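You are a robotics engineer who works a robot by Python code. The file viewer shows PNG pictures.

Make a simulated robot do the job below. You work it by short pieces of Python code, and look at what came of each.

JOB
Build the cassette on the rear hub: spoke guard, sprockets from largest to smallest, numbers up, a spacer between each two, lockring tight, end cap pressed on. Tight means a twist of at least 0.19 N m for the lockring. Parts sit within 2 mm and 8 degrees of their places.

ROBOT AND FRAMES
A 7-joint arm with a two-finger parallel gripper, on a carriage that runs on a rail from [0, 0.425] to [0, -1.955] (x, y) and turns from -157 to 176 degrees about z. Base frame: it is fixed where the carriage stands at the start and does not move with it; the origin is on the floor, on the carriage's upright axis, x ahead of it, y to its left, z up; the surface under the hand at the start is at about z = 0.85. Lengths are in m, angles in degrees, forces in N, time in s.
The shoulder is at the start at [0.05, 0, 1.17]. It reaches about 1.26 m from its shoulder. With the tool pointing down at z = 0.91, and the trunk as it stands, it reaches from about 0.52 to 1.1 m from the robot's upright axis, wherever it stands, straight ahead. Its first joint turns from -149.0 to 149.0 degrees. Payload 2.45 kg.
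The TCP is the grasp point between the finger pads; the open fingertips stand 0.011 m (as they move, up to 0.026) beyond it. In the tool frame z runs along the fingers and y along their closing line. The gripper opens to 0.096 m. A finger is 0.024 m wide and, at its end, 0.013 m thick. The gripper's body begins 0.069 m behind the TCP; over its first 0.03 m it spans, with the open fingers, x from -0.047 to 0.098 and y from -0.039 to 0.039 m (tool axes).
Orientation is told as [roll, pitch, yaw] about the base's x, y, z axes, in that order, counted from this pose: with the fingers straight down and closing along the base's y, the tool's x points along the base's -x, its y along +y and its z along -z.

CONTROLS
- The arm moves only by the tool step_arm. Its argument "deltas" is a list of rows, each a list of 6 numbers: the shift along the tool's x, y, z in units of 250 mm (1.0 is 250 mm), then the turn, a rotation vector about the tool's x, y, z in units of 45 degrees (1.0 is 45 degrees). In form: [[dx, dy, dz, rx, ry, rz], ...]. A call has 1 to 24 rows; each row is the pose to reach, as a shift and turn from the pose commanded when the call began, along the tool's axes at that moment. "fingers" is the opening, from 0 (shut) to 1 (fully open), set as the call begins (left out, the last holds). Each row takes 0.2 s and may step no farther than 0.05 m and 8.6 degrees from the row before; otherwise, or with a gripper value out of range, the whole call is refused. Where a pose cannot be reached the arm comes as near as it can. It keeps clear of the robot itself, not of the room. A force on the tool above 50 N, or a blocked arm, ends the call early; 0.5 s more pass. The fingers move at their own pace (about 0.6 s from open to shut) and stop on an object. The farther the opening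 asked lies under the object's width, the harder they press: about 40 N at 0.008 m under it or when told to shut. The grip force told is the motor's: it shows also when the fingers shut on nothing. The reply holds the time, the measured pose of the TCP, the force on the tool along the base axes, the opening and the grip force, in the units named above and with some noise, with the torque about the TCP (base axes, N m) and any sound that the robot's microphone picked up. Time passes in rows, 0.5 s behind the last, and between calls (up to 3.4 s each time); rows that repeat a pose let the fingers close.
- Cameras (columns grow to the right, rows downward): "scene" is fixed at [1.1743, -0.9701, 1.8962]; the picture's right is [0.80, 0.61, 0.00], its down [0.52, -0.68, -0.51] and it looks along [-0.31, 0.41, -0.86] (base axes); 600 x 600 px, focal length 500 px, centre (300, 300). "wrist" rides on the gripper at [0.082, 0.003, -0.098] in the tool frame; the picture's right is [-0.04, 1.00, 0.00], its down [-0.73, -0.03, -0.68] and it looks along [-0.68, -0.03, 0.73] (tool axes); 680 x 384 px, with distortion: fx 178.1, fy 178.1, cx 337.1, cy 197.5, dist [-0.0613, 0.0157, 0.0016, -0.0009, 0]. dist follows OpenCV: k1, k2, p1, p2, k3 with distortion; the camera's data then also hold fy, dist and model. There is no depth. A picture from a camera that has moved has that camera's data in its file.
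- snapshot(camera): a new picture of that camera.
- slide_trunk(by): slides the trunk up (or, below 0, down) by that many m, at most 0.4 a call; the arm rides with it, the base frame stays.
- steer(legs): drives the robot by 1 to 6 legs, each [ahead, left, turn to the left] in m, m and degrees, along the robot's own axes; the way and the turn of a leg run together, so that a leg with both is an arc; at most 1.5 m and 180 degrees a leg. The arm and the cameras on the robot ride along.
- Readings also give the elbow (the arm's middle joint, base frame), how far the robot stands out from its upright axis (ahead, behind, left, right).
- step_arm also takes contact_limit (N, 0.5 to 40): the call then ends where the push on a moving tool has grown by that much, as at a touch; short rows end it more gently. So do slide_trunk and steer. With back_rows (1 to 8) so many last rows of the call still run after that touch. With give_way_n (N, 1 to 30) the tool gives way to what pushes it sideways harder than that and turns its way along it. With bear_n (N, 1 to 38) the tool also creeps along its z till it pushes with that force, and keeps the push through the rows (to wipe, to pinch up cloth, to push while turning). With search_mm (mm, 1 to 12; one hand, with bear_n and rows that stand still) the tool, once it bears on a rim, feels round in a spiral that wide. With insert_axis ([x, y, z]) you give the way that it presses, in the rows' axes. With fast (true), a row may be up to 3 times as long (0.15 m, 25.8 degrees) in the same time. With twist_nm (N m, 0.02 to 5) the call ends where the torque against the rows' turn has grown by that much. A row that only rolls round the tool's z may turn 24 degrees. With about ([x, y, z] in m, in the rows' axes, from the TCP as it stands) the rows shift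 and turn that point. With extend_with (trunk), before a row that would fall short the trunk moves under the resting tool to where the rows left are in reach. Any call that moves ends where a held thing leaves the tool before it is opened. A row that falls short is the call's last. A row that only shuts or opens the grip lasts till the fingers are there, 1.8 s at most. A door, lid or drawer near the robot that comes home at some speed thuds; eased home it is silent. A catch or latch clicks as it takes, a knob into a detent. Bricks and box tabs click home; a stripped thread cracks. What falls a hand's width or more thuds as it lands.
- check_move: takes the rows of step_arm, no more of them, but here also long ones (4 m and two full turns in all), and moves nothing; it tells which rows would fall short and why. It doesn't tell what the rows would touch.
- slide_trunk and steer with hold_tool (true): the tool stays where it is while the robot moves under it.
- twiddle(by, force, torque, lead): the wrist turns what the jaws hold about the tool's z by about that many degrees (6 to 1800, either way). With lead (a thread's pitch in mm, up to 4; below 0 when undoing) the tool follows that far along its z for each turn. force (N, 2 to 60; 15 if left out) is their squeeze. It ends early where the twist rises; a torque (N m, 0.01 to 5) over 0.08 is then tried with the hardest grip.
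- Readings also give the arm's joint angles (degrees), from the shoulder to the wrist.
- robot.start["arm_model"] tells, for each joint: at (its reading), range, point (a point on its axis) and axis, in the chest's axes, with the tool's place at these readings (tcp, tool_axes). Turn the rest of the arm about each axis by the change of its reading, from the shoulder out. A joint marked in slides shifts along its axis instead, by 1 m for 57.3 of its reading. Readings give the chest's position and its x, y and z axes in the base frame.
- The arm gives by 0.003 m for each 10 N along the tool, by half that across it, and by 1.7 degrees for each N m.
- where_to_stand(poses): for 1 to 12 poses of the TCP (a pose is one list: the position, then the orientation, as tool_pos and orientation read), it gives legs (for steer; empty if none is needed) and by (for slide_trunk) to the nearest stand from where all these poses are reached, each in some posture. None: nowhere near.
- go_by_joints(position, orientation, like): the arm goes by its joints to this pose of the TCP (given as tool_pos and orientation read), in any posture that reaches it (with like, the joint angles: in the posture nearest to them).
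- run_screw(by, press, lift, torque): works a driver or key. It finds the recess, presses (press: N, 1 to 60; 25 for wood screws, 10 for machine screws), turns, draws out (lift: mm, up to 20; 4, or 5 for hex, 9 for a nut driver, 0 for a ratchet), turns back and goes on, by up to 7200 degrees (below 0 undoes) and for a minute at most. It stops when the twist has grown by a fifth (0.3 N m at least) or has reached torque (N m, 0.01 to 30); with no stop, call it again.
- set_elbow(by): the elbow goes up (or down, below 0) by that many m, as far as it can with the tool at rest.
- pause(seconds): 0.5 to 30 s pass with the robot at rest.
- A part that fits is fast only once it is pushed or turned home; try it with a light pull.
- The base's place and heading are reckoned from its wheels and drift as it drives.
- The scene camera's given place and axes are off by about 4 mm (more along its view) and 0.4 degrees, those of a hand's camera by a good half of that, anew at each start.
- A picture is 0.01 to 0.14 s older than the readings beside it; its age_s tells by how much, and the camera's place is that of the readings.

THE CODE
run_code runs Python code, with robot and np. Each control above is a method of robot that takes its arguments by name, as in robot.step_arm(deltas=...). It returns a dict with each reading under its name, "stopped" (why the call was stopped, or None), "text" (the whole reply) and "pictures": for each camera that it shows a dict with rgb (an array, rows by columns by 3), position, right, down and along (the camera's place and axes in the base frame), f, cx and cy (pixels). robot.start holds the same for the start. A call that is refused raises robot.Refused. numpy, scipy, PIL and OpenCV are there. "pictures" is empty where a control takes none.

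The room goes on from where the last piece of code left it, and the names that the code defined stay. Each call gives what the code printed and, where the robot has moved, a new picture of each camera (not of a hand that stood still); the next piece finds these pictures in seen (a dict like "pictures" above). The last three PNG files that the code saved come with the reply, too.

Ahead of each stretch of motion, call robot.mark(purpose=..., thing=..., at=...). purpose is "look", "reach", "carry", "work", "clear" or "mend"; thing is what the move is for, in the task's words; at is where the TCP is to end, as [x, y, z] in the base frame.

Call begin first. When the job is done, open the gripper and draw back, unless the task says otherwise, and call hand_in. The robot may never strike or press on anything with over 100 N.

Request:
begin()

```text
The code runs in /workdir/runs/start0.
clock: 0.0
tool_pos: [0.9137, 0.0071, 1.2526]
orientation: [0.1, -0.1, 0.0]
wrist_force: [0.5, -0.4, 0.1]
moment: [-0.05, -0.02, 0.0]
opening: 0.0959
grip_force: 0.0
joint angles: [-0.5, 109.1, 13.4, 12.6, 0.0, -109.1, 0.5]
elbow: [0.8184, 0.0058, 1.4379]
trunk travel left (down, up): [-0.675, 0.035]
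robot x, y, heading: [0.0031, 0.0019, -0.1]
stands out: [0.961, 0.267, 0.635, 2.165]
chest position: [0.0004, -0.0003, 1.1716]
chest axes: [[1.0, 0.0, 0.0], [0.0, 1.0, 0.0], [0.0, 0.0, 1.0]]
at 0 s; pictures: scene, wrist
```

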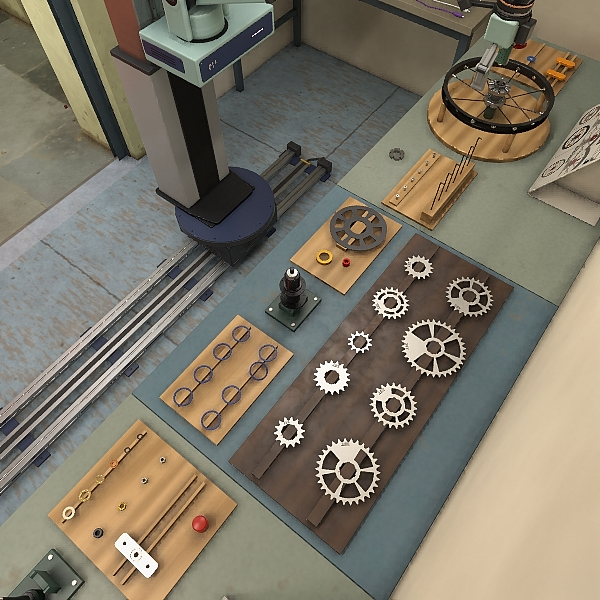

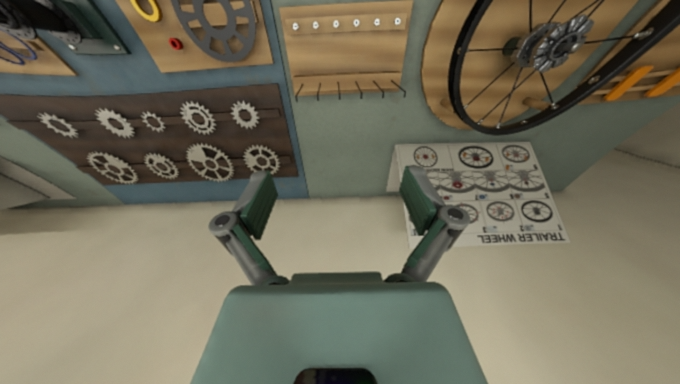

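```python
import cv2, json
from PIL import Image
st=robot.start
for k,v in st.items():
    if k!='pictures': print(k, v)
for n,p in st['pictures'].items():
    print(n,{k:v for k,v in p.items() if k!='rgb'}, p['rgb'].shape)
im=st['pictures']['scene']['rgb']
def crop(im,x0,y0,x1,y1,s,name):
    c=cv2.resize(im[y0:y1,x0:x1],None,fx=s,fy=s,interpolation=cv2.INTER_CUBIC)
    Image.fromarray(c).save(name); return c
crop(im,250,180,420,350,6,'a.png')
crop(im,220,225,530,560,3.5,'b.png')
crop(im,150,300,310,460,6,'c.png')
```

```text
stopped None
text clock: 0.0
tool_pos: [0.9137, 0.0071, 1.2526]
orientation: [0.1, -0.1, 0.0]
wrist_force: [0.5, -0.4, 0.1]
moment: [-0.05, -0.02, 0.0]
opening: 0.0959
grip_force: 0.0
joint angles: [-0.5, 109.1, 13.4, 12.6, 0.0, -109.1, 0.5]
elbow: [0.8184, 0.0058, 1.4379]
trunk travel left (down, up): [-0.675, 0.035]
robot x, y, heading: [0.0031, 0.0019, -0.1]
stands out: [0.961, 0.267, 0.635, 2.165]
chest position: [0.0004, -0.0003, 1.1716]
chest axes: [[1.0, 0.0, 0.0], [0.0, 1.0, 0.0], [0.0, 0.0, 1.0]]
clock 0.0
tool_pos [0.9137, 0.0071, 1.2526]
orientation [0.1, -0.1, 0.0]
wrist_force [0.5, -0.4, 0.1]
moment [-0.05, -0.02, 0.0]
opening 0.0959
grip_force 0.0
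joint angles [-0.5, 109.1, 13.4, 12.6, 0.0, -109.1, 0.5]
elbow [0.8184, 0.0058, 1.4379]
trunk travel left (down, up) [-0.675, 0.035]
robot x, y, heading [0.0031, 0.0019, -0.1]
stands out [0.961, 0.267, 0.635, 2.165]
chest position [0.0004, -0.0003, 1.1716]
chest axes [[1.0, 0.0, 0.0], [0.0, 1.0, 0.0], [0.0, 0.0, 1.0]]
arm_model {'at': [-0.47, 109.1, 13.37, 12.64, -0.01, -109.09, 0.47], 'range': [[-147.0, 147.0], [38.0, 138.0], [0.0, 17.0], [0.0, 17.0], [-164.0, 164.0], [-115.0, 115.0], [-172.0, 172.0]], 'point': [[0.05, 0.0, -0.13], [0.05, 0.0, 0.0], [0.5919, 0.0044, 0.1876], [0.8192, 0.0063, 0.2663], [0.8192, 0.0063, 0.2663], [0.9137, 0.0071, 0.299], [0.9137, 0.0071, 0.234]], 'axis': [[0.0, 0.0, -1.0], [0.0082, -1.0, 0.0], [0.9449, 0.0077, 0.3272], [0.9449, 0.0077, 0.3272], [0.9449, 0.0077, 0.3272], [0.0081, -1.0, 0.0001], [0.0, -0.0001, -1.0]], 'slides': [False, False, True, True, False, False, False], 'tcp': [0.9137, 0.007, 0.0824], 'tool_axes': [[-1.0, 0.0001, 0.0], [0.0001, 1.0, -0.0001], [0.0, -0.0001, -1.0]]}
scene {'position': array([ 1.1743, -0.9701,  1.8962]), 'right': array([0.7959, 0.6055, 0.    ]), 'down': array([ 0.521 , -0.6848, -0.5096]), 'along': array([-0.3086,  0.4056, -0.8604]), 'f': 500.3, 'cx': 300.0, 'cy': 300.0, 'age_s': 0.054} (600, 600, 3)
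wrist {'position': array([0.8307, 0.0113, 1.3506]), 'right': array([4.110e-02, 9.992e-01, 9.000e-04]), 'down': array([ 0.7334, -0.0308,  0.6791]), 'along': array([ 0.6786, -0.0272, -0.734 ]), 'f': 178.1, 'cx': 337.1, 'cy': 197.5, 'fy': 178.1, 'dist': array([-0.0613,  0.0157,  0.0016, -0.0009,  0.    ]), 'model': 'radial', 'age_s': 0.048} (384, 680, 3)
at 0 s; pictures: a.png, b.png, c.png
```

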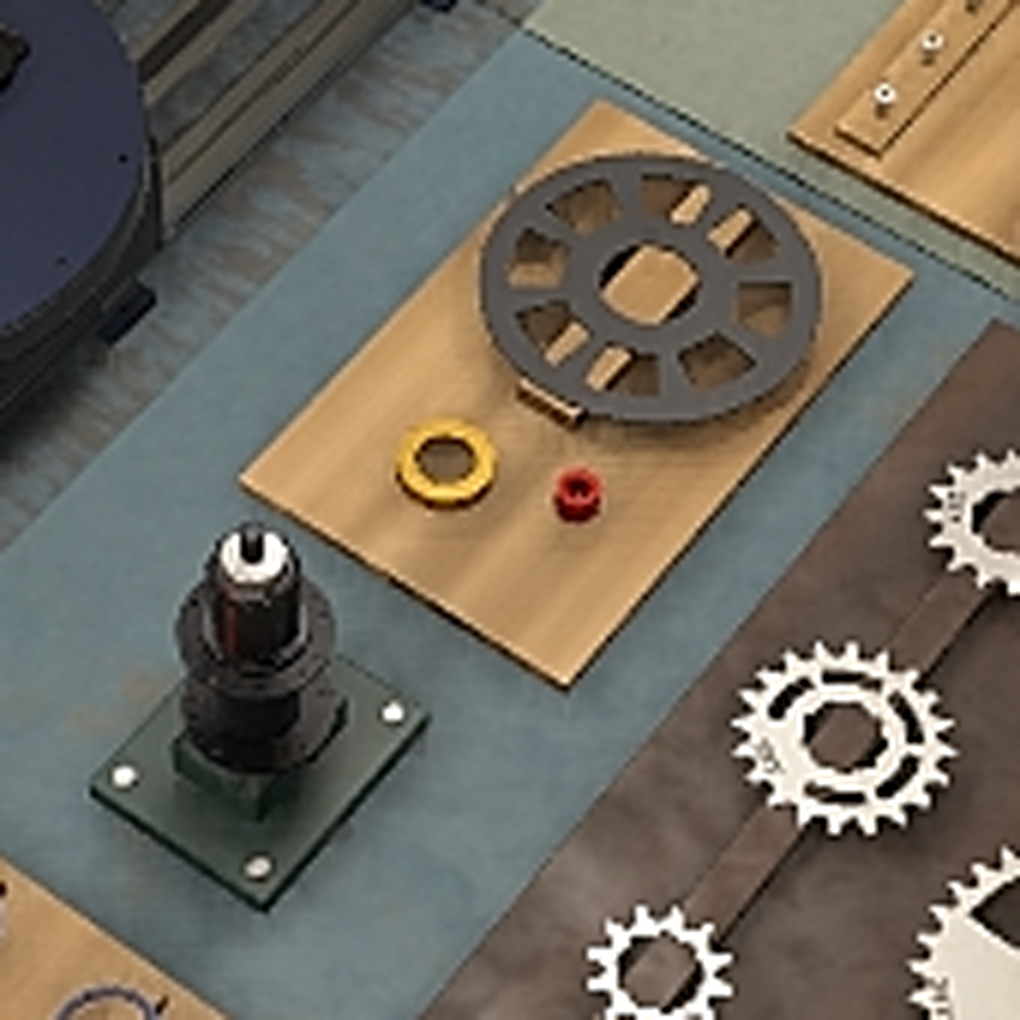

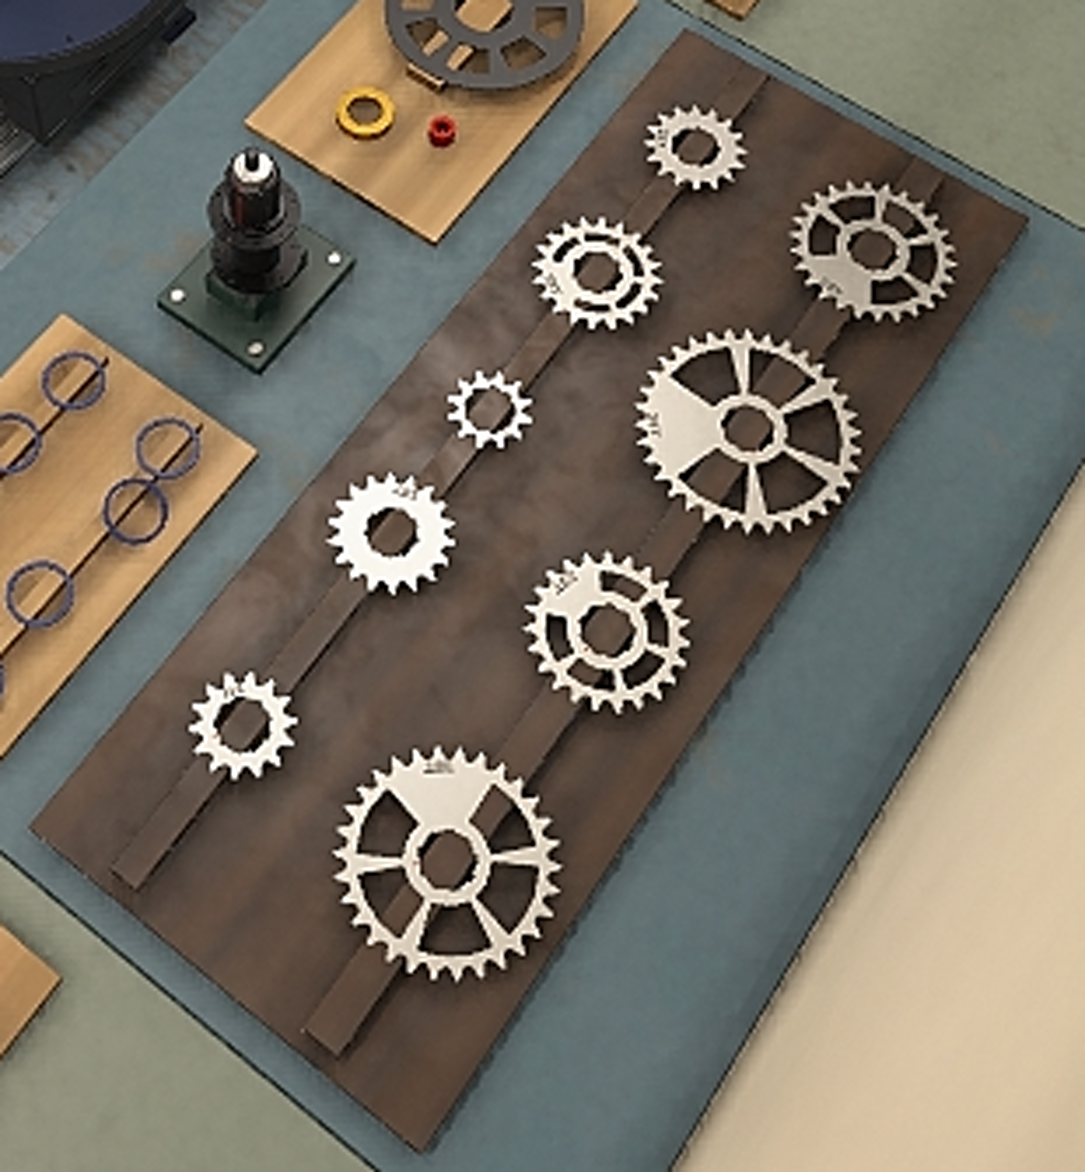

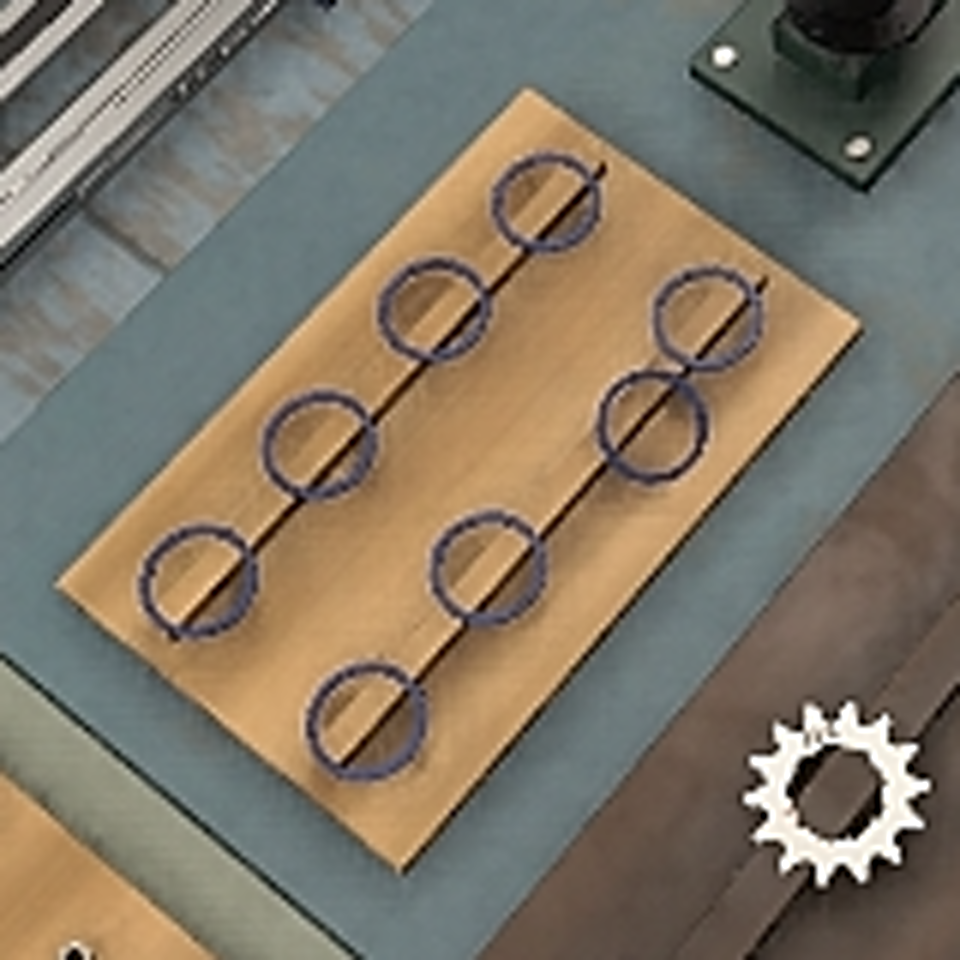

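```python
from scipy.spatial.transform import Rotation as Rot
def ray(p,u,v):
    if 'dist' in p:
        K=np.array([[p['f'],0,p['cx']],[0,p['fy'],p['cy']],[0,0,1]])
        x,y=cv2.undistortPointsIter(np.array([[[u,v]]],float),K,np.array(p['dist']),None,None,(3,100,1e-9))[0,0]
    else:
        x=(u-p['cx'])/p['f']; y=(v-p['cy'])/p['f']
    d=x*np.array(p['right'])+y*np.array(p['down'])+np.array(p['along'])
    return d/np.linalg.norm(d)
def onz(p,u,v,z):
    d=ray(p,u,v); o=np.array(p['position']); return o+d*(z-o[2])/d[2]
def proj(p,P):
    P=np.atleast_2d(P)-np.array(p['position'])
    x=P@np.array(p['right']); y=P@np.array(p['down']); z=P@np.array(p['along'])
    x=x/z;y=y/z
    if 'dist' in p:
        k1,k2,p1,p2,k3=p['dist']; r2=x*x+y*y; g=1+k1*r2+k2*r2*r2+k3*r2**3
        xd=x*g+2*p1*x*y+p2*(r2+2*x*x); yd=y*g+p1*(r2+2*y*y)+2*p2*x*y
        return np.stack([p['f']*xd+p['cx'],p['fy']*yd+p['cy']],1)
    return np.stack([p['f']*x+p['cx'],p['f']*y+p['cy']],1)
def ortho(p,cx,cy,z,half,res=0.0002,img=None,interp=cv2.INTER_CUBIC):
    # top view: up = +x, left = +y
    if np.isscalar(half): half=(half,half)
    nx=int(2*half[0]/res); ny=int(2*half[1]/res)
    X=cx+half[0]-(np.arange(nx)+.5)*res; Y=cy+half[1]-(np.arange(ny)+.5)*res
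    XX,YY=np.meshgrid(X,Y,indexing='ij')
    uv=proj(p,np.stack([XX.ravel(),YY.ravel(),np.full(XX.size,z)],1)).astype(np.float32)
    return cv2.remap(p['rgb'] if img is None else img,uv[:,0].reshape(nx,ny),uv[:,1].reshape(nx,ny),interp)
ims=[robot.snapshot(camera='scene') for i in range(8)]
print(ims[0].keys())
S0=dict(ims[0]['pictures']['scene'])
arr=np.stack([i['pictures']['scene']['rgb'].astype(float) for i in ims])
print(arr.std(0).mean())
S0['rgb']=arr.mean(0).round().astype(np.uint8)
o=ortho(S0,0.8,-0.6,0.865,(0.3,0.45),0.0006)
Image.fromarray(o).save('a.png')
wi=[robot.snapshot(camera='wrist') for i in range(6)]
W0=dict(wi[0]['pictures']['wrist']); W0['rgb']=np.mean([i['pictures']['wrist']['rgb'] for i in wi],0).round().astype(np.uint8)
crop(W0['rgb'],0,0,340,200,4,'b.png')
for n,(u,v) in dict(guard=(358,227),lock=(324,257),cap=(346,262),hubtop=(292,272),s1=(419,267),s2=(391,303),s3=(360,342),s4=(332,377),s5=(290,432),b1=(469,296),b2=(434,347),b3=(393,405),b4=(348,471)).items():
    print(n,onz(S0,u,v,0.87).round(4))
```

```text
dict_keys(['stopped', 'text', 'taken', 'pictures'])
0.6871811593383926
guard [ 0.7926 -0.2185  0.87  ]
lock [ 0.7782 -0.3499  0.87  ]
cap [ 0.8309 -0.3291  0.87  ]
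hubtop [ 0.7419 -0.4344  0.87  ]
s1 [ 0.9836 -0.2318  0.87  ]
s2 [ 0.9833 -0.362   0.87  ]
s3 [ 0.9818 -0.4921  0.87  ]
s4 [ 0.9803 -0.5996  0.87  ]
s5 [ 0.9814 -0.7506  0.87  ]
b1 [ 1.1217 -0.2324  0.87  ]
b2 [ 1.1218 -0.4013  0.87  ]
b3 [ 1.1199 -0.5729  0.87  ]
b4 [ 1.1206 -0.7423  0.87  ]
at 0 s; pictures: a.png, b.png
```

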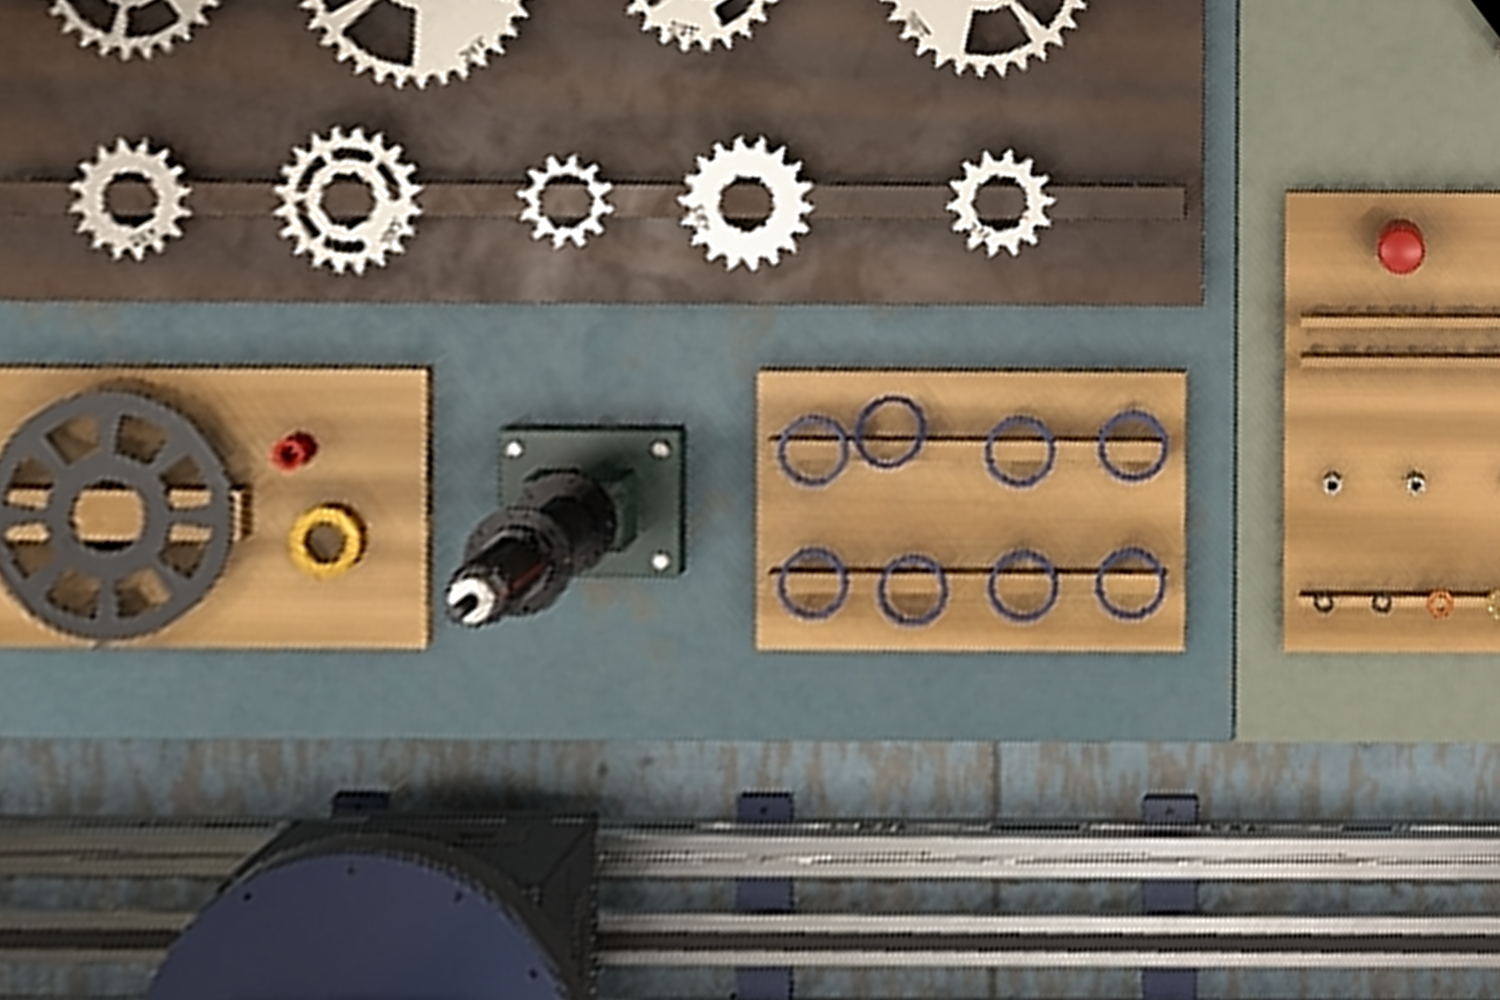

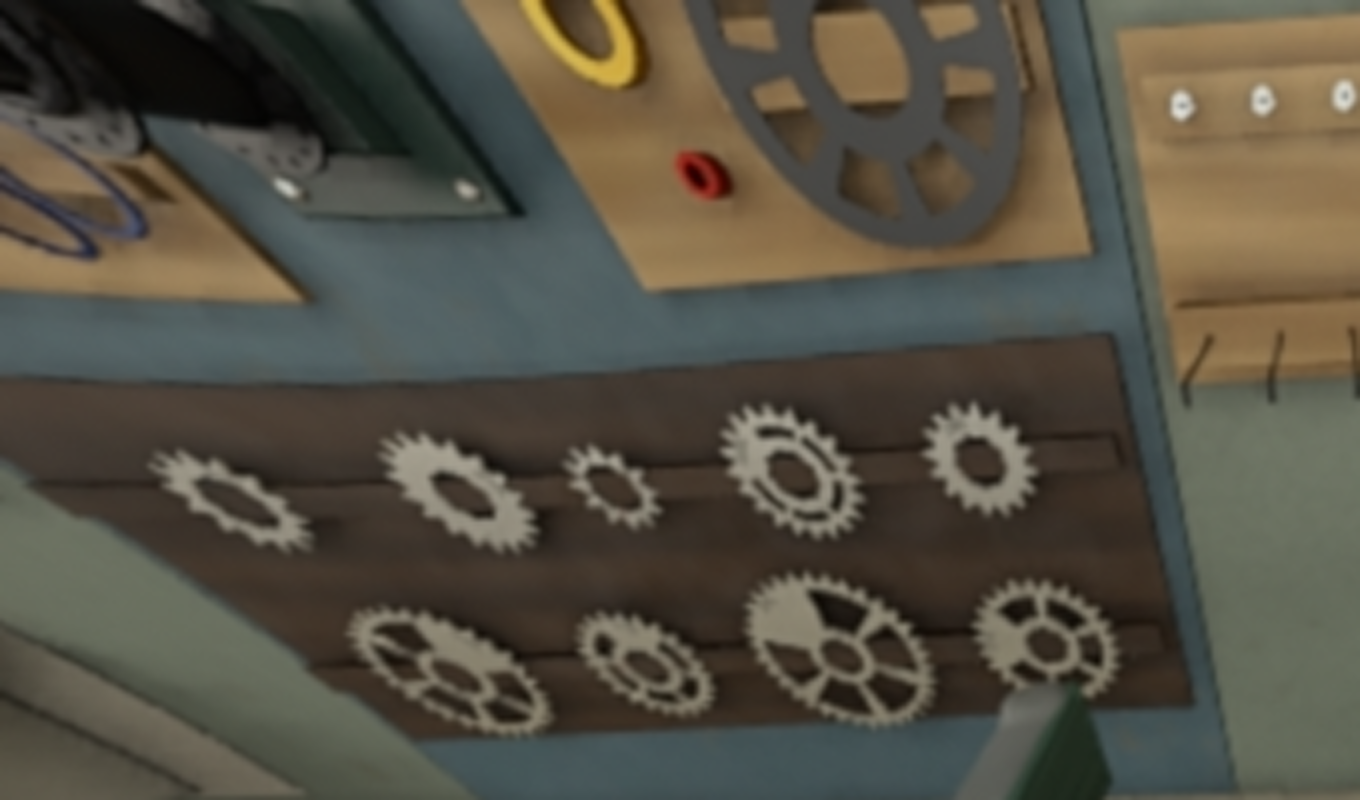

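```python
o=ortho(S0,1.06,-0.32,0.87,(0.15,0.19),0.00027,interp=cv2.INTER_LANCZOS4); Image.fromarray(o).save('a.png')
o=ortho(S0,1.06,-0.64,0.87,(0.15,0.20),0.00027,interp=cv2.INTER_LANCZOS4); Image.fromarray(o).save('b.png')
o=ortho(S0,0.80,-0.27,0.87,(0.1,0.14),0.0002,interp=cv2.INTER_LANCZOS4); Image.fromarray(o).save('c.png')
```

```text
at 0 s; pictures: a.png, b.png, c.png
```

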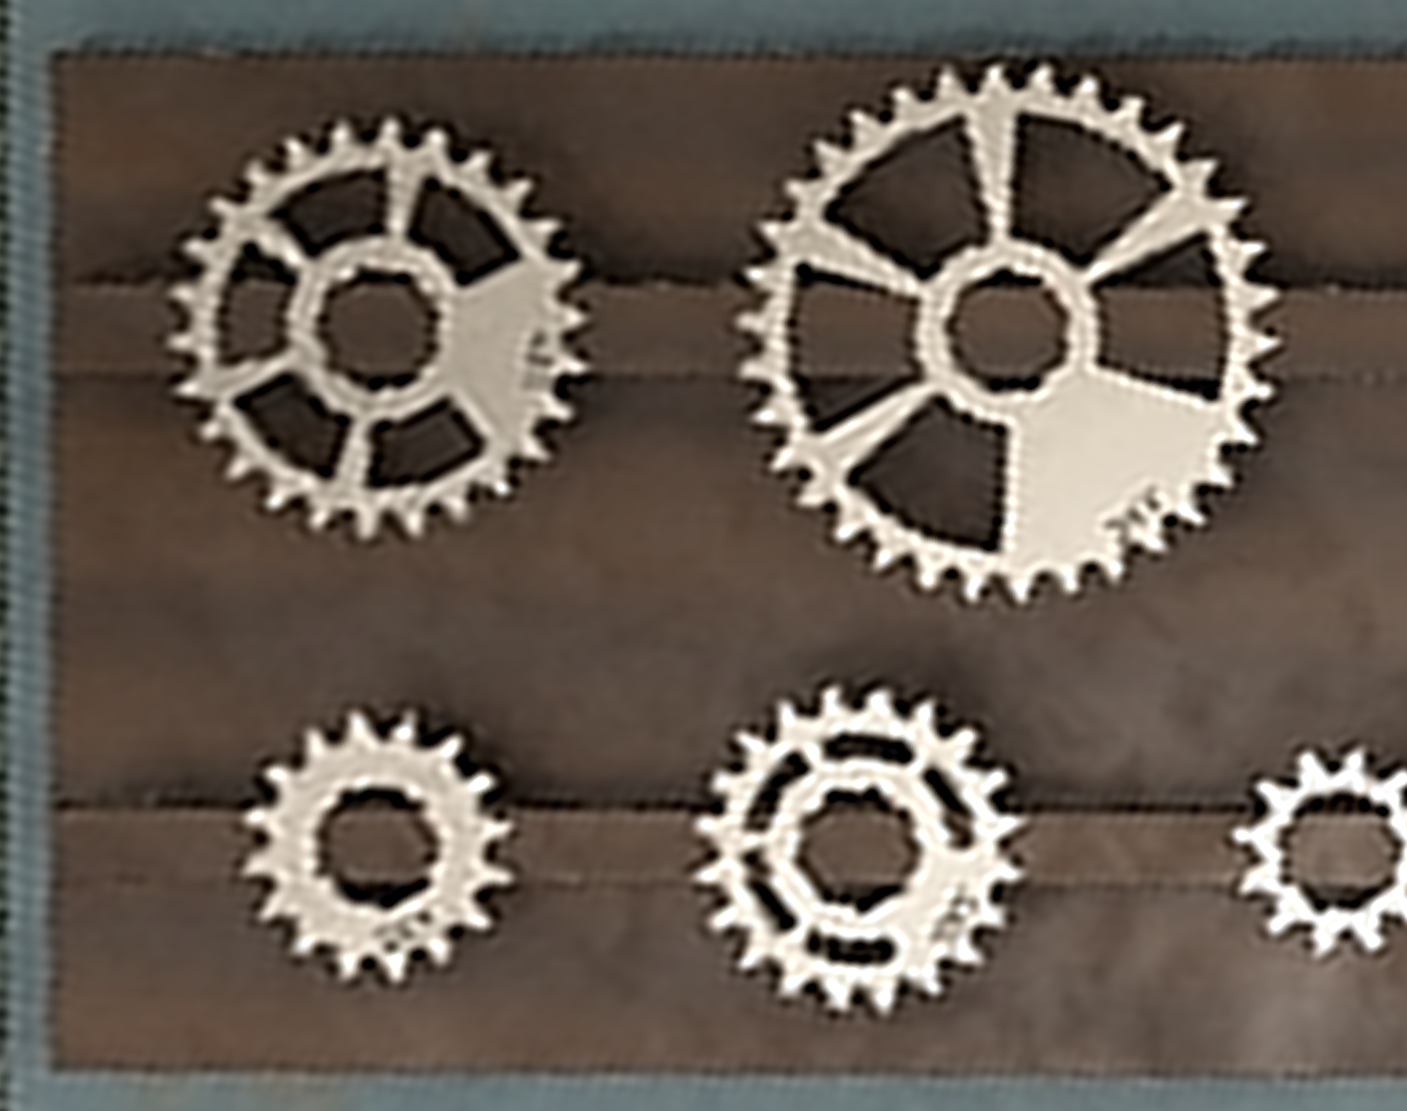

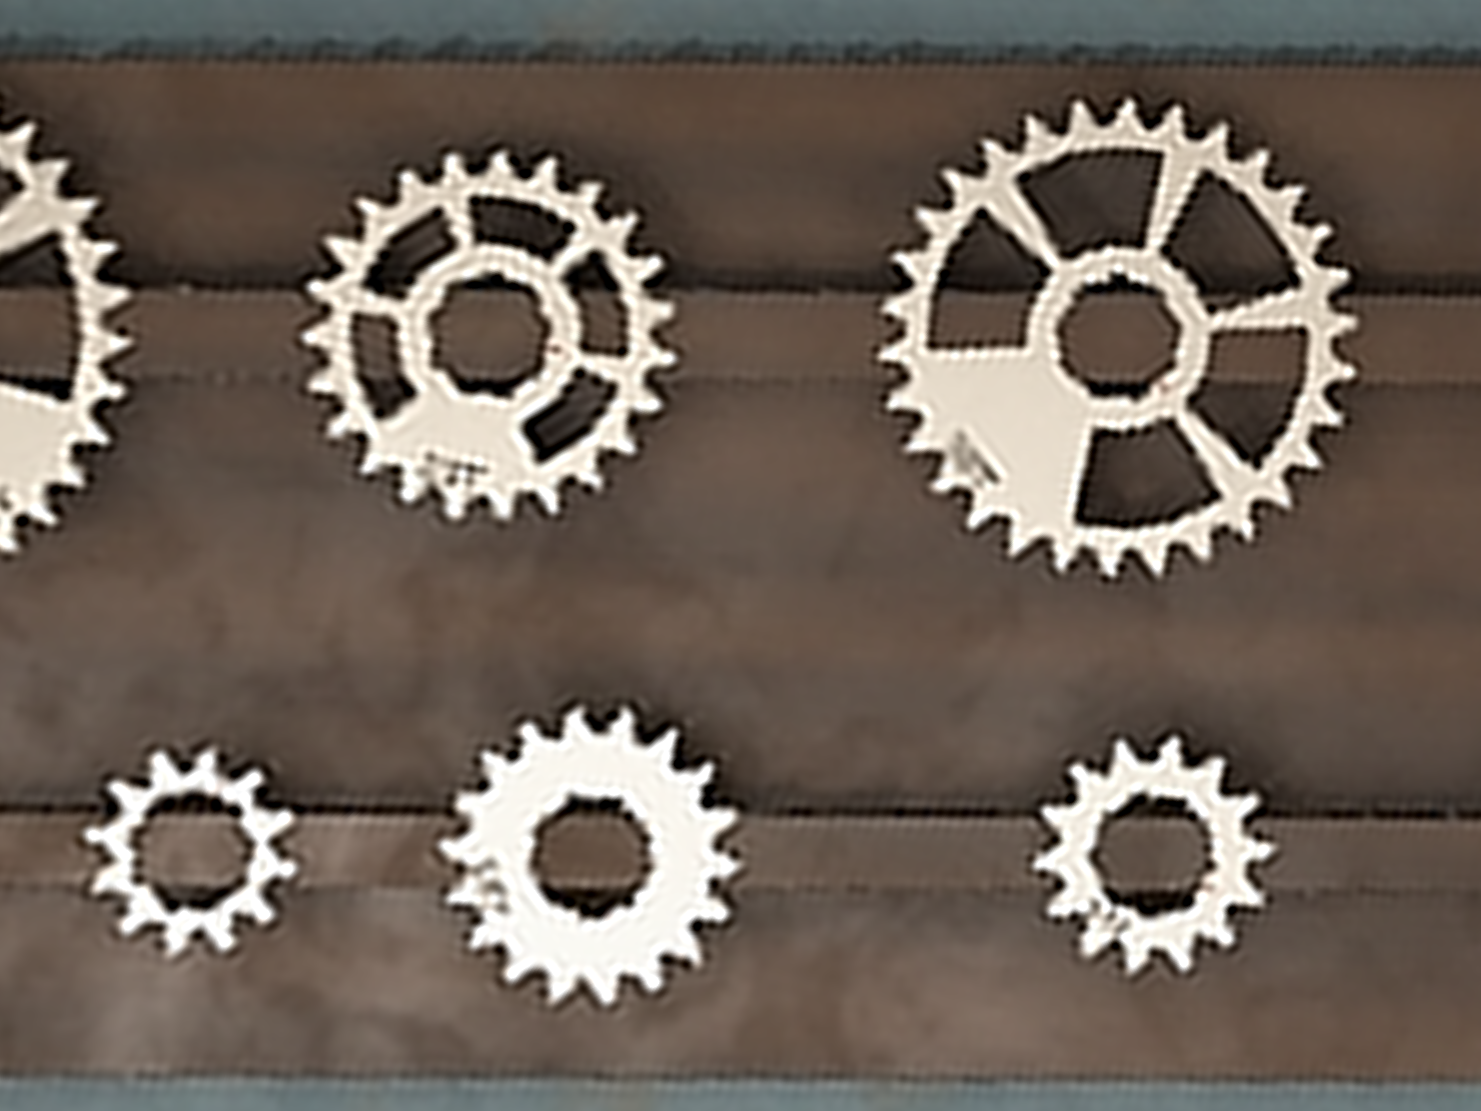

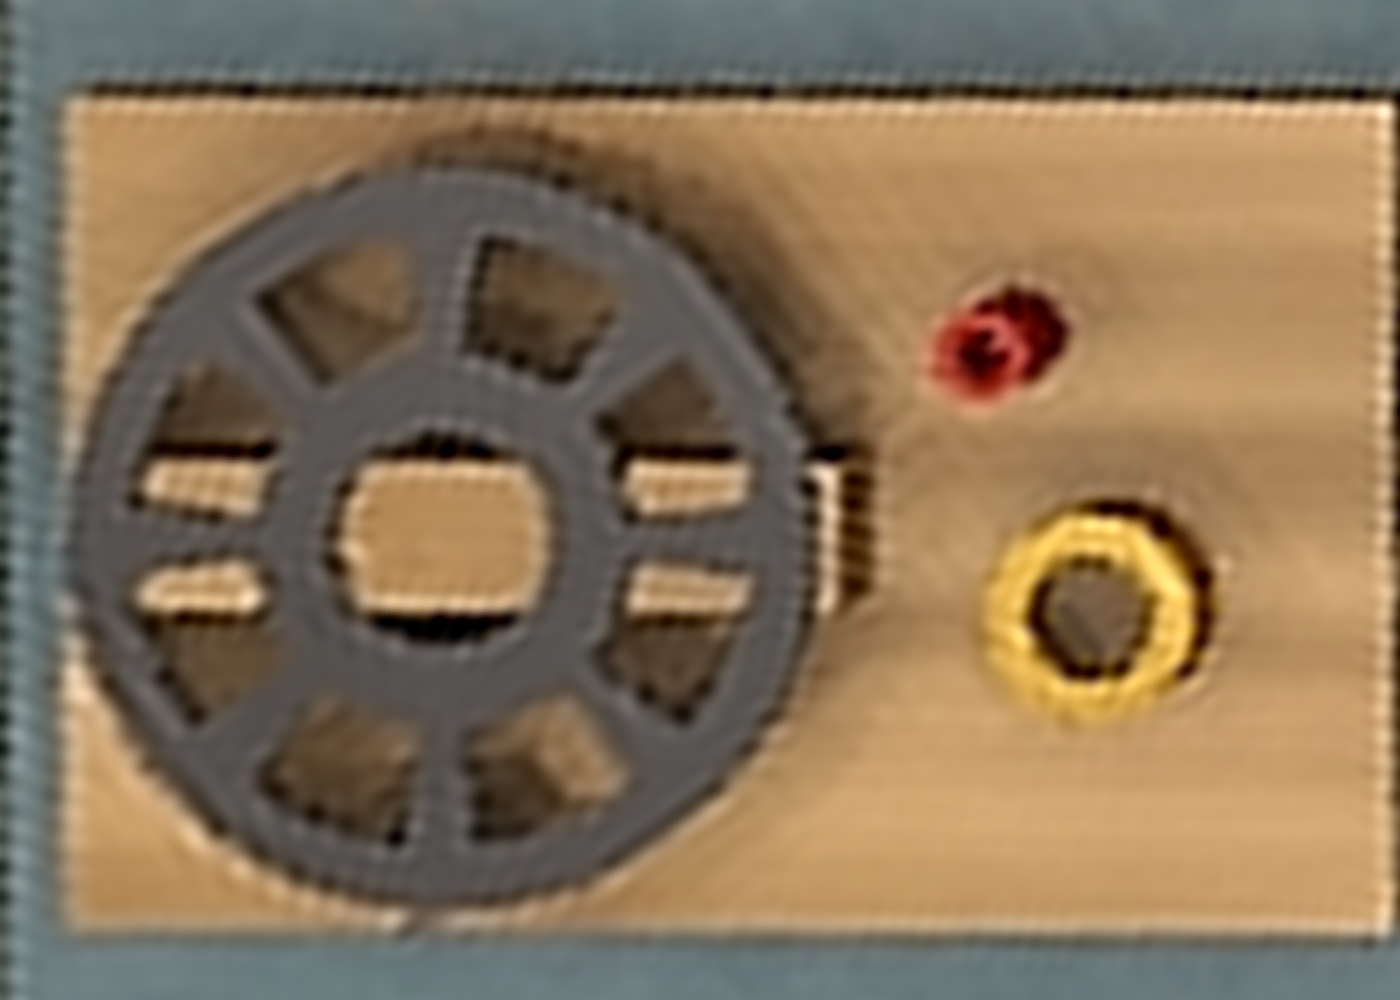

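```python
for w in wi[:4]:
    p=w['pictures']['wrist']; print(p['position'],p['right'],p['along'],p['age_s'])
print(wi[0]['text'], wi[0]['taken'])
R0=np.diag([-1.,1,-1])
def Rof(o): return Rot.from_euler('xyz',o,degrees=True).as_matrix()@R0
def oof(R): return Rot.from_matrix(R@R0.T).as_euler('xyz',degrees=True)
Rt=Rof(st['orientation']); pt=np.array(st['tool_pos'])
print('cam in tool',Rt.T@(W0['position']-pt),Rt.T@W0['right'],Rt.T@W0['down'],Rt.T@W0['along'])
for P in [[1.10,-0.4,0.885,0,0,0],[1.105,-0.4,0.885,0,0,0],[1.11,-0.4,0.885,0,0,0],[1.12,-0.4,0.885,0,0,0],[1.12,-0.4,0.885,0,-5,0],[1.12,-0.4,0.885,0,5,0]]:
    r=robot.where_to_stand(poses=[P]); print(P,r)
crop(W0['rgb'],190,140,490,320,5,'a.png')
crop(S0['rgb'],262,255,326,335,14,'b.png')
crop(S0['rgb'],440,0,560,130,8,'c.png')
```

```text
[0.8307 0.0113 1.3506] [4.110e-02 9.992e-01 9.000e-04] [ 0.6786 -0.0272 -0.734 ] 0.048
[0.8307 0.0113 1.3506] [4.110e-02 9.992e-01 9.000e-04] [ 0.6786 -0.0272 -0.734 ] 0.048
[0.8307 0.0113 1.3506] [4.110e-02 9.992e-01 9.000e-04] [ 0.6786 -0.0272 -0.734 ] 0.048
[0.8307 0.0113 1.3506] [4.110e-02 9.992e-01 9.000e-04] [ 0.6786 -0.0272 -0.734 ] 0.048
taken 
cam in tool [ 0.08282883  0.00437129 -0.09813723] [-4.11015082e-02  9.99199924e-01  9.15667731e-04] [-0.73458414 -0.02961694 -0.67787167] [-0.6773179  -0.02848309  0.73513467]
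[1.1, -0.4, 0.885, 0, 0, 0] {'stopped': None, 'text': 'legs: None\nby: None', 'legs': None, 'by': None, 'pictures': {}}
[1.105, -0.4, 0.885, 0, 0, 0] {'stopped': None, 'text': 'legs: None\nby: None', 'legs': None, 'by': None, 'pictures': {}}
[1.11, -0.4, 0.885, 0, 0, 0] {'stopped': None, 'text': 'legs: None\nby: None', 'legs': None, 'by': None, 'pictures': {}}
[1.12, -0.4, 0.885, 0, 0, 0] {'stopped': None, 'text': 'legs: None\nby: None', 'legs': None, 'by': None, 'pictures': {}}
[1.12, -0.4, 0.885, 0, -5, 0] {'stopped': None, 'text': 'legs: None\nby: None', 'legs': None, 'by': None, 'pictures': {}}
[1.12, -0.4, 0.885, 0, 5, 0] {'stopped': None, 'text': 'legs: None\nby: None', 'legs': None, 'by': None, 'pictures': {}}
at 0 s; pictures: scene, wrist, a.png, b.png, c.png
```

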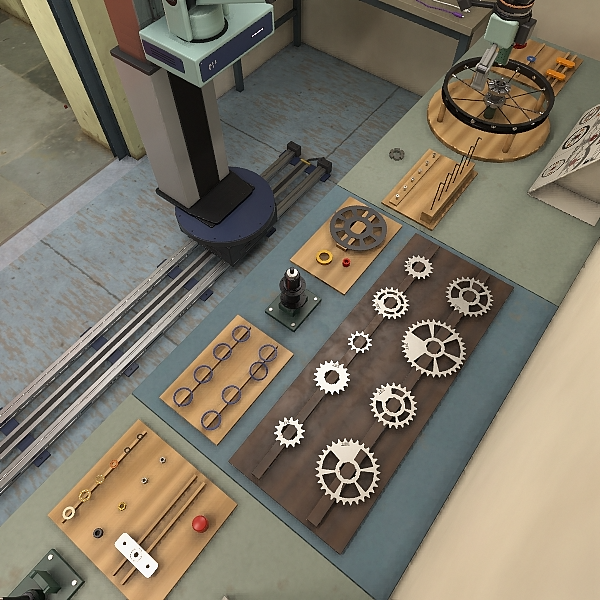

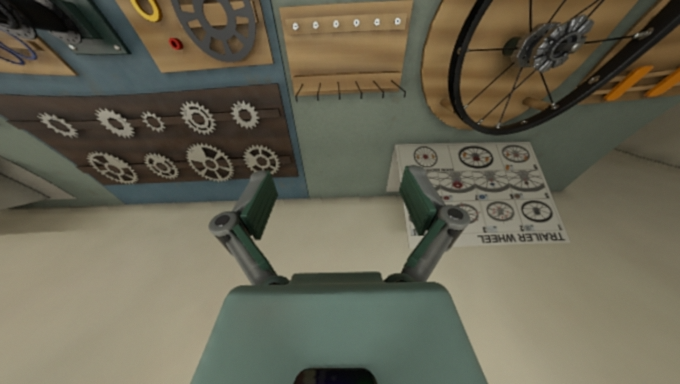

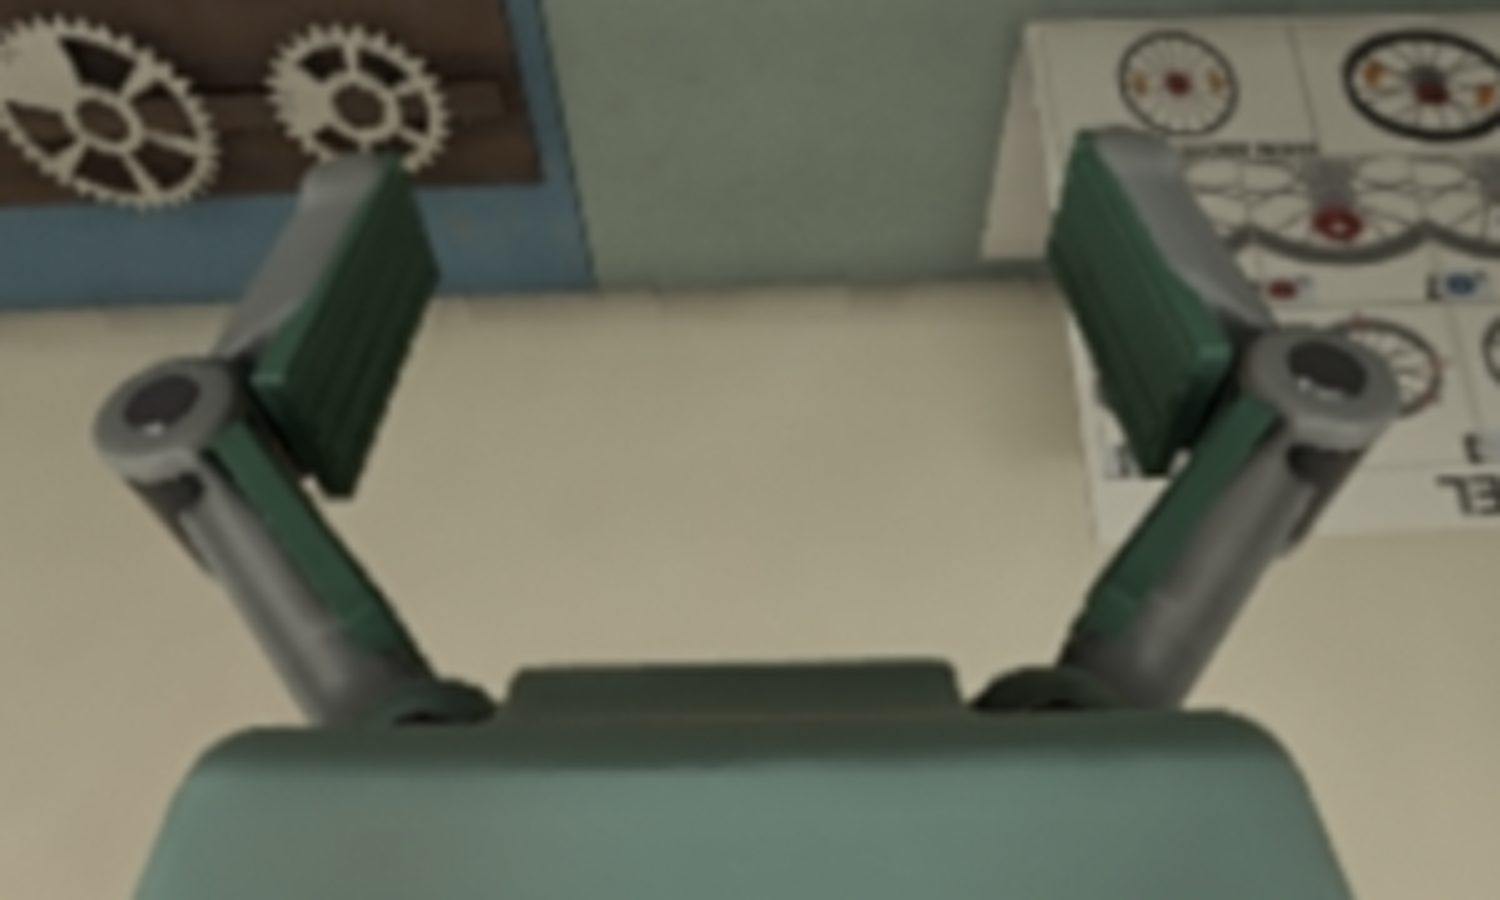

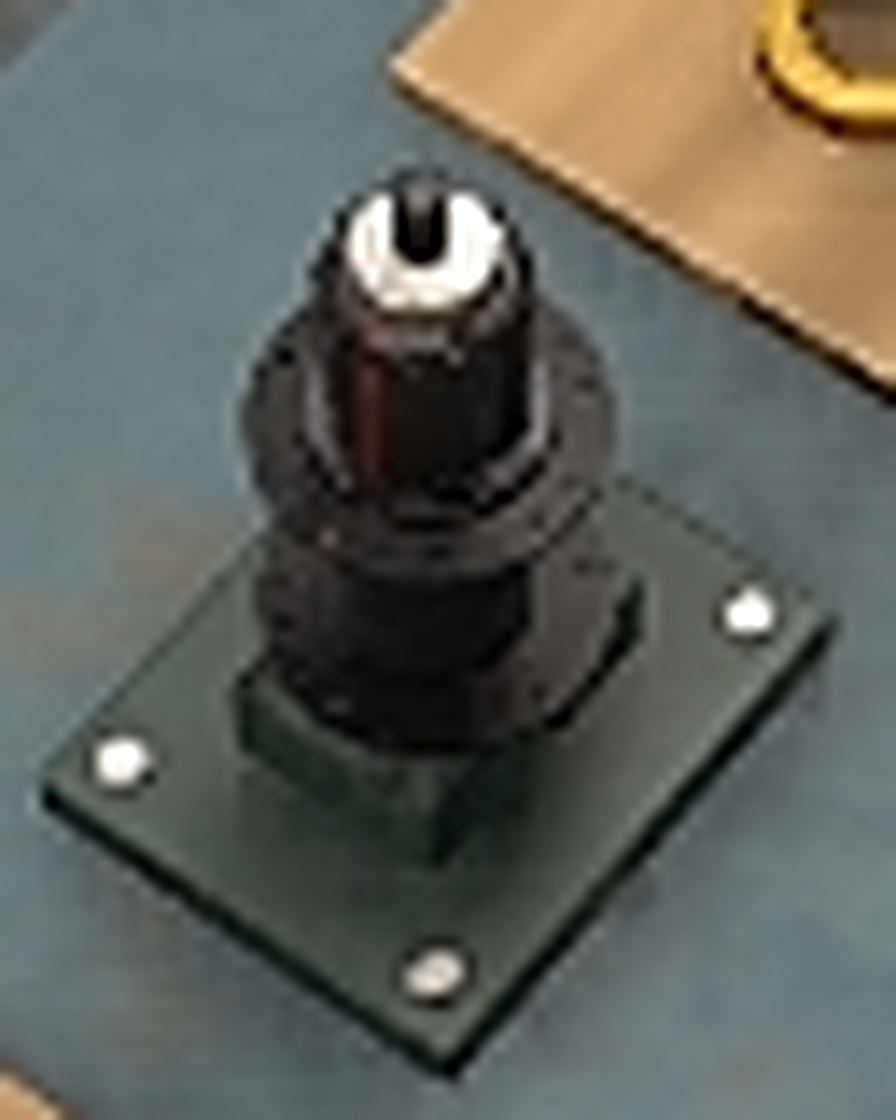

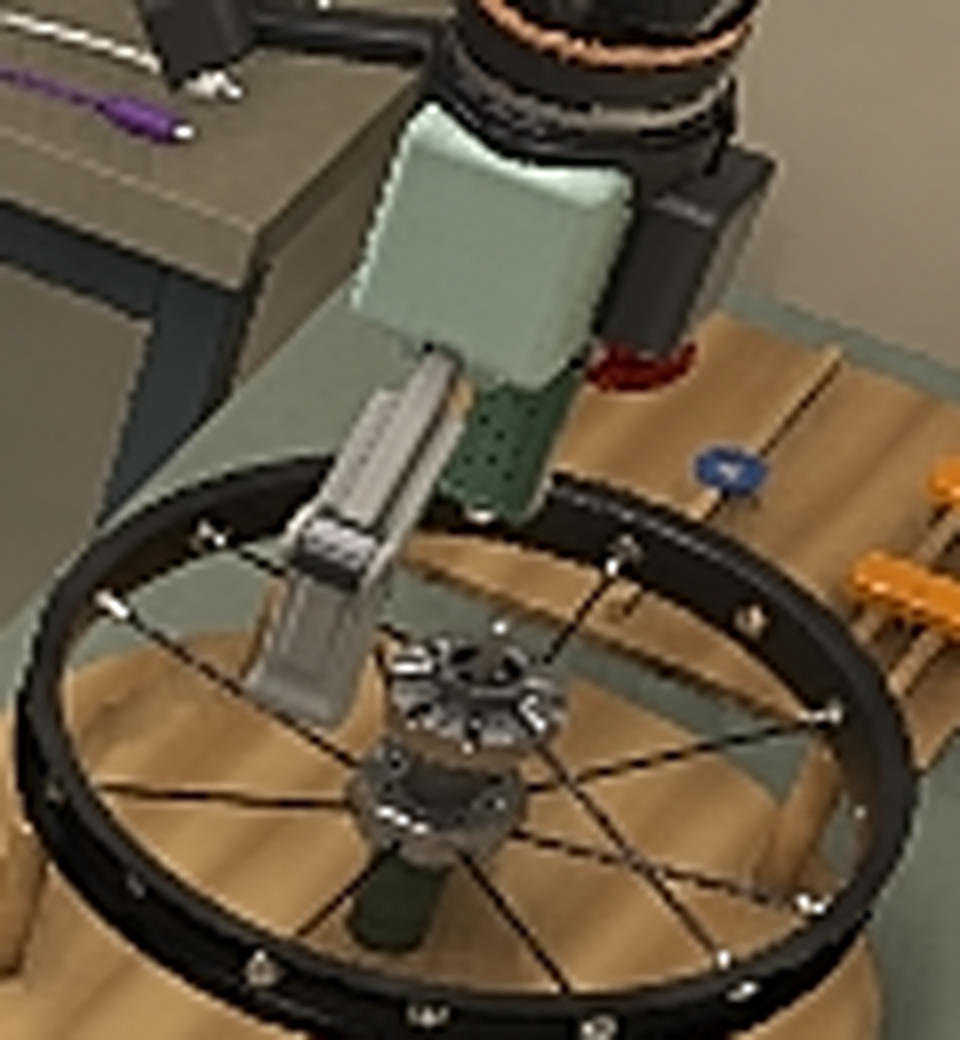

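```python
class Cur: pass
cur=Cur(); cur.p=np.array(st['tool_pos']); cur.R=Rof(st['orientation'])
def row(p,R,p0=None,Rr=None):
    p0=cur.p if p0 is None else p0; Rr=cur.R if Rr is None else Rr
    return list(Rr.T@(np.array(p)-p0)/0.25)+list(Rot.from_matrix(Rr.T@R).as_rotvec(degrees=True)/45)
for x,pit in [(1.08,0),(1.09,0),(1.10,0),(1.105,0),(1.11,0),(1.12,0),(1.12,-5),(1.12,-8),(1.12,-12),(1.13,-12)]:
    r=robot.check_move(deltas=[row([x,0.007,0.89],Rof([0,pit,0]))]); print(x,pit,r['text'])
for P in [[1.08,-0.4,0.885,0,0,0],[1.09,-0.4,0.885,0,0,0],[1.12,-0.4,0.885,0,-10,0],[1.12,-0.4,0.885,0,-15,0]]:
    r=robot.where_to_stand(poses=[P]); print(P,r['text'])
def tri(obs):
    A=np.zeros((3,3));b=np.zeros(3)
    for p,u,v in obs:
        d=ray(p,u,v);M=np.eye(3)-np.outer(d,d);A+=M;b+=M@np.array(p['position'])
    X=np.linalg.solve(A,b); return X,[np.round(proj(p,X)[0]-[u,v],1) for p,u,v in obs]
print(tri([(S0,434,347),(W0,210.5,163.5)]))
print(tri([(S0,469,296),(W0,261.5,160.5)]))
print(tri([(S0,391,303),(W0,197,118)]))
print(tri([(S0,346,261.5),(W0,174.5,43)]))
```

```text
1.08 0 every row is in reach
1.09 0 every row is in reach
1.1 0 every row is in reach
1.105 0 would fall short: row 1 (row 1: joint 3, 4 at its end (1 is at the shoulder); short by 0.006 m and 0.0 degrees; no clear posture reaches the last pose from here; it does with the tool turned by [0.0, -30.0, 0.0] degrees about the base axes; with extend_with the robot looks for a place from which the rows are in reach)
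1.11 0 would fall short: row 1 (row 1: joint 3, 4 at its end (1 is at the shoulder); short by 0.013 m and 0.0 degrees; no clear posture reaches the last pose from here; it does with the tool turned by [0.0, -30.0, 0.0] degrees about the base axes; with extend_with the robot looks for a place from which the rows are in reach)
1.12 0 would fall short: row 1 (row 1: joint 3, 4 at its end (1 is at the shoulder); short by 0.034 m and 0.0 degrees; no clear posture reaches the last pose from here; with extend_with the robot looks for a place from which the rows are in reach)
1.12 -5 every row is in reach
1.12 -8 every row is in reach
1.12 -12 every row is in reach
1.13 -12 every row is in reach
[1.08, -0.4, 0.885, 0, 0, 0] legs: None
by: None
[1.09, -0.4, 0.885, 0, 0, 0] legs: None
by: None
[1.12, -0.4, 0.885, 0, -10, 0] legs: None
by: None
[1.12, -0.4, 0.885, 0, -15, 0] legs: None
by: None
(array([ 1.11608702, -0.40398502,  0.86917111]), [array([-2.9, -0.4]), array([1.4, 1.7])])
(array([ 1.11603809, -0.23465078,  0.86744324]), [array([-2.9, -0.1]), array([1.3, 1.8])])
(array([ 0.97593151, -0.36547154,  0.87126496]), [array([-3.3, -0.9]), array([2.4, 2.8])])
(array([ 0.82281257, -0.3279971 ,  0.86917075]), [array([-2.4, -1.2]), array([3.1, 4. ])])
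at 0 s; pictures: scene, wrist
```

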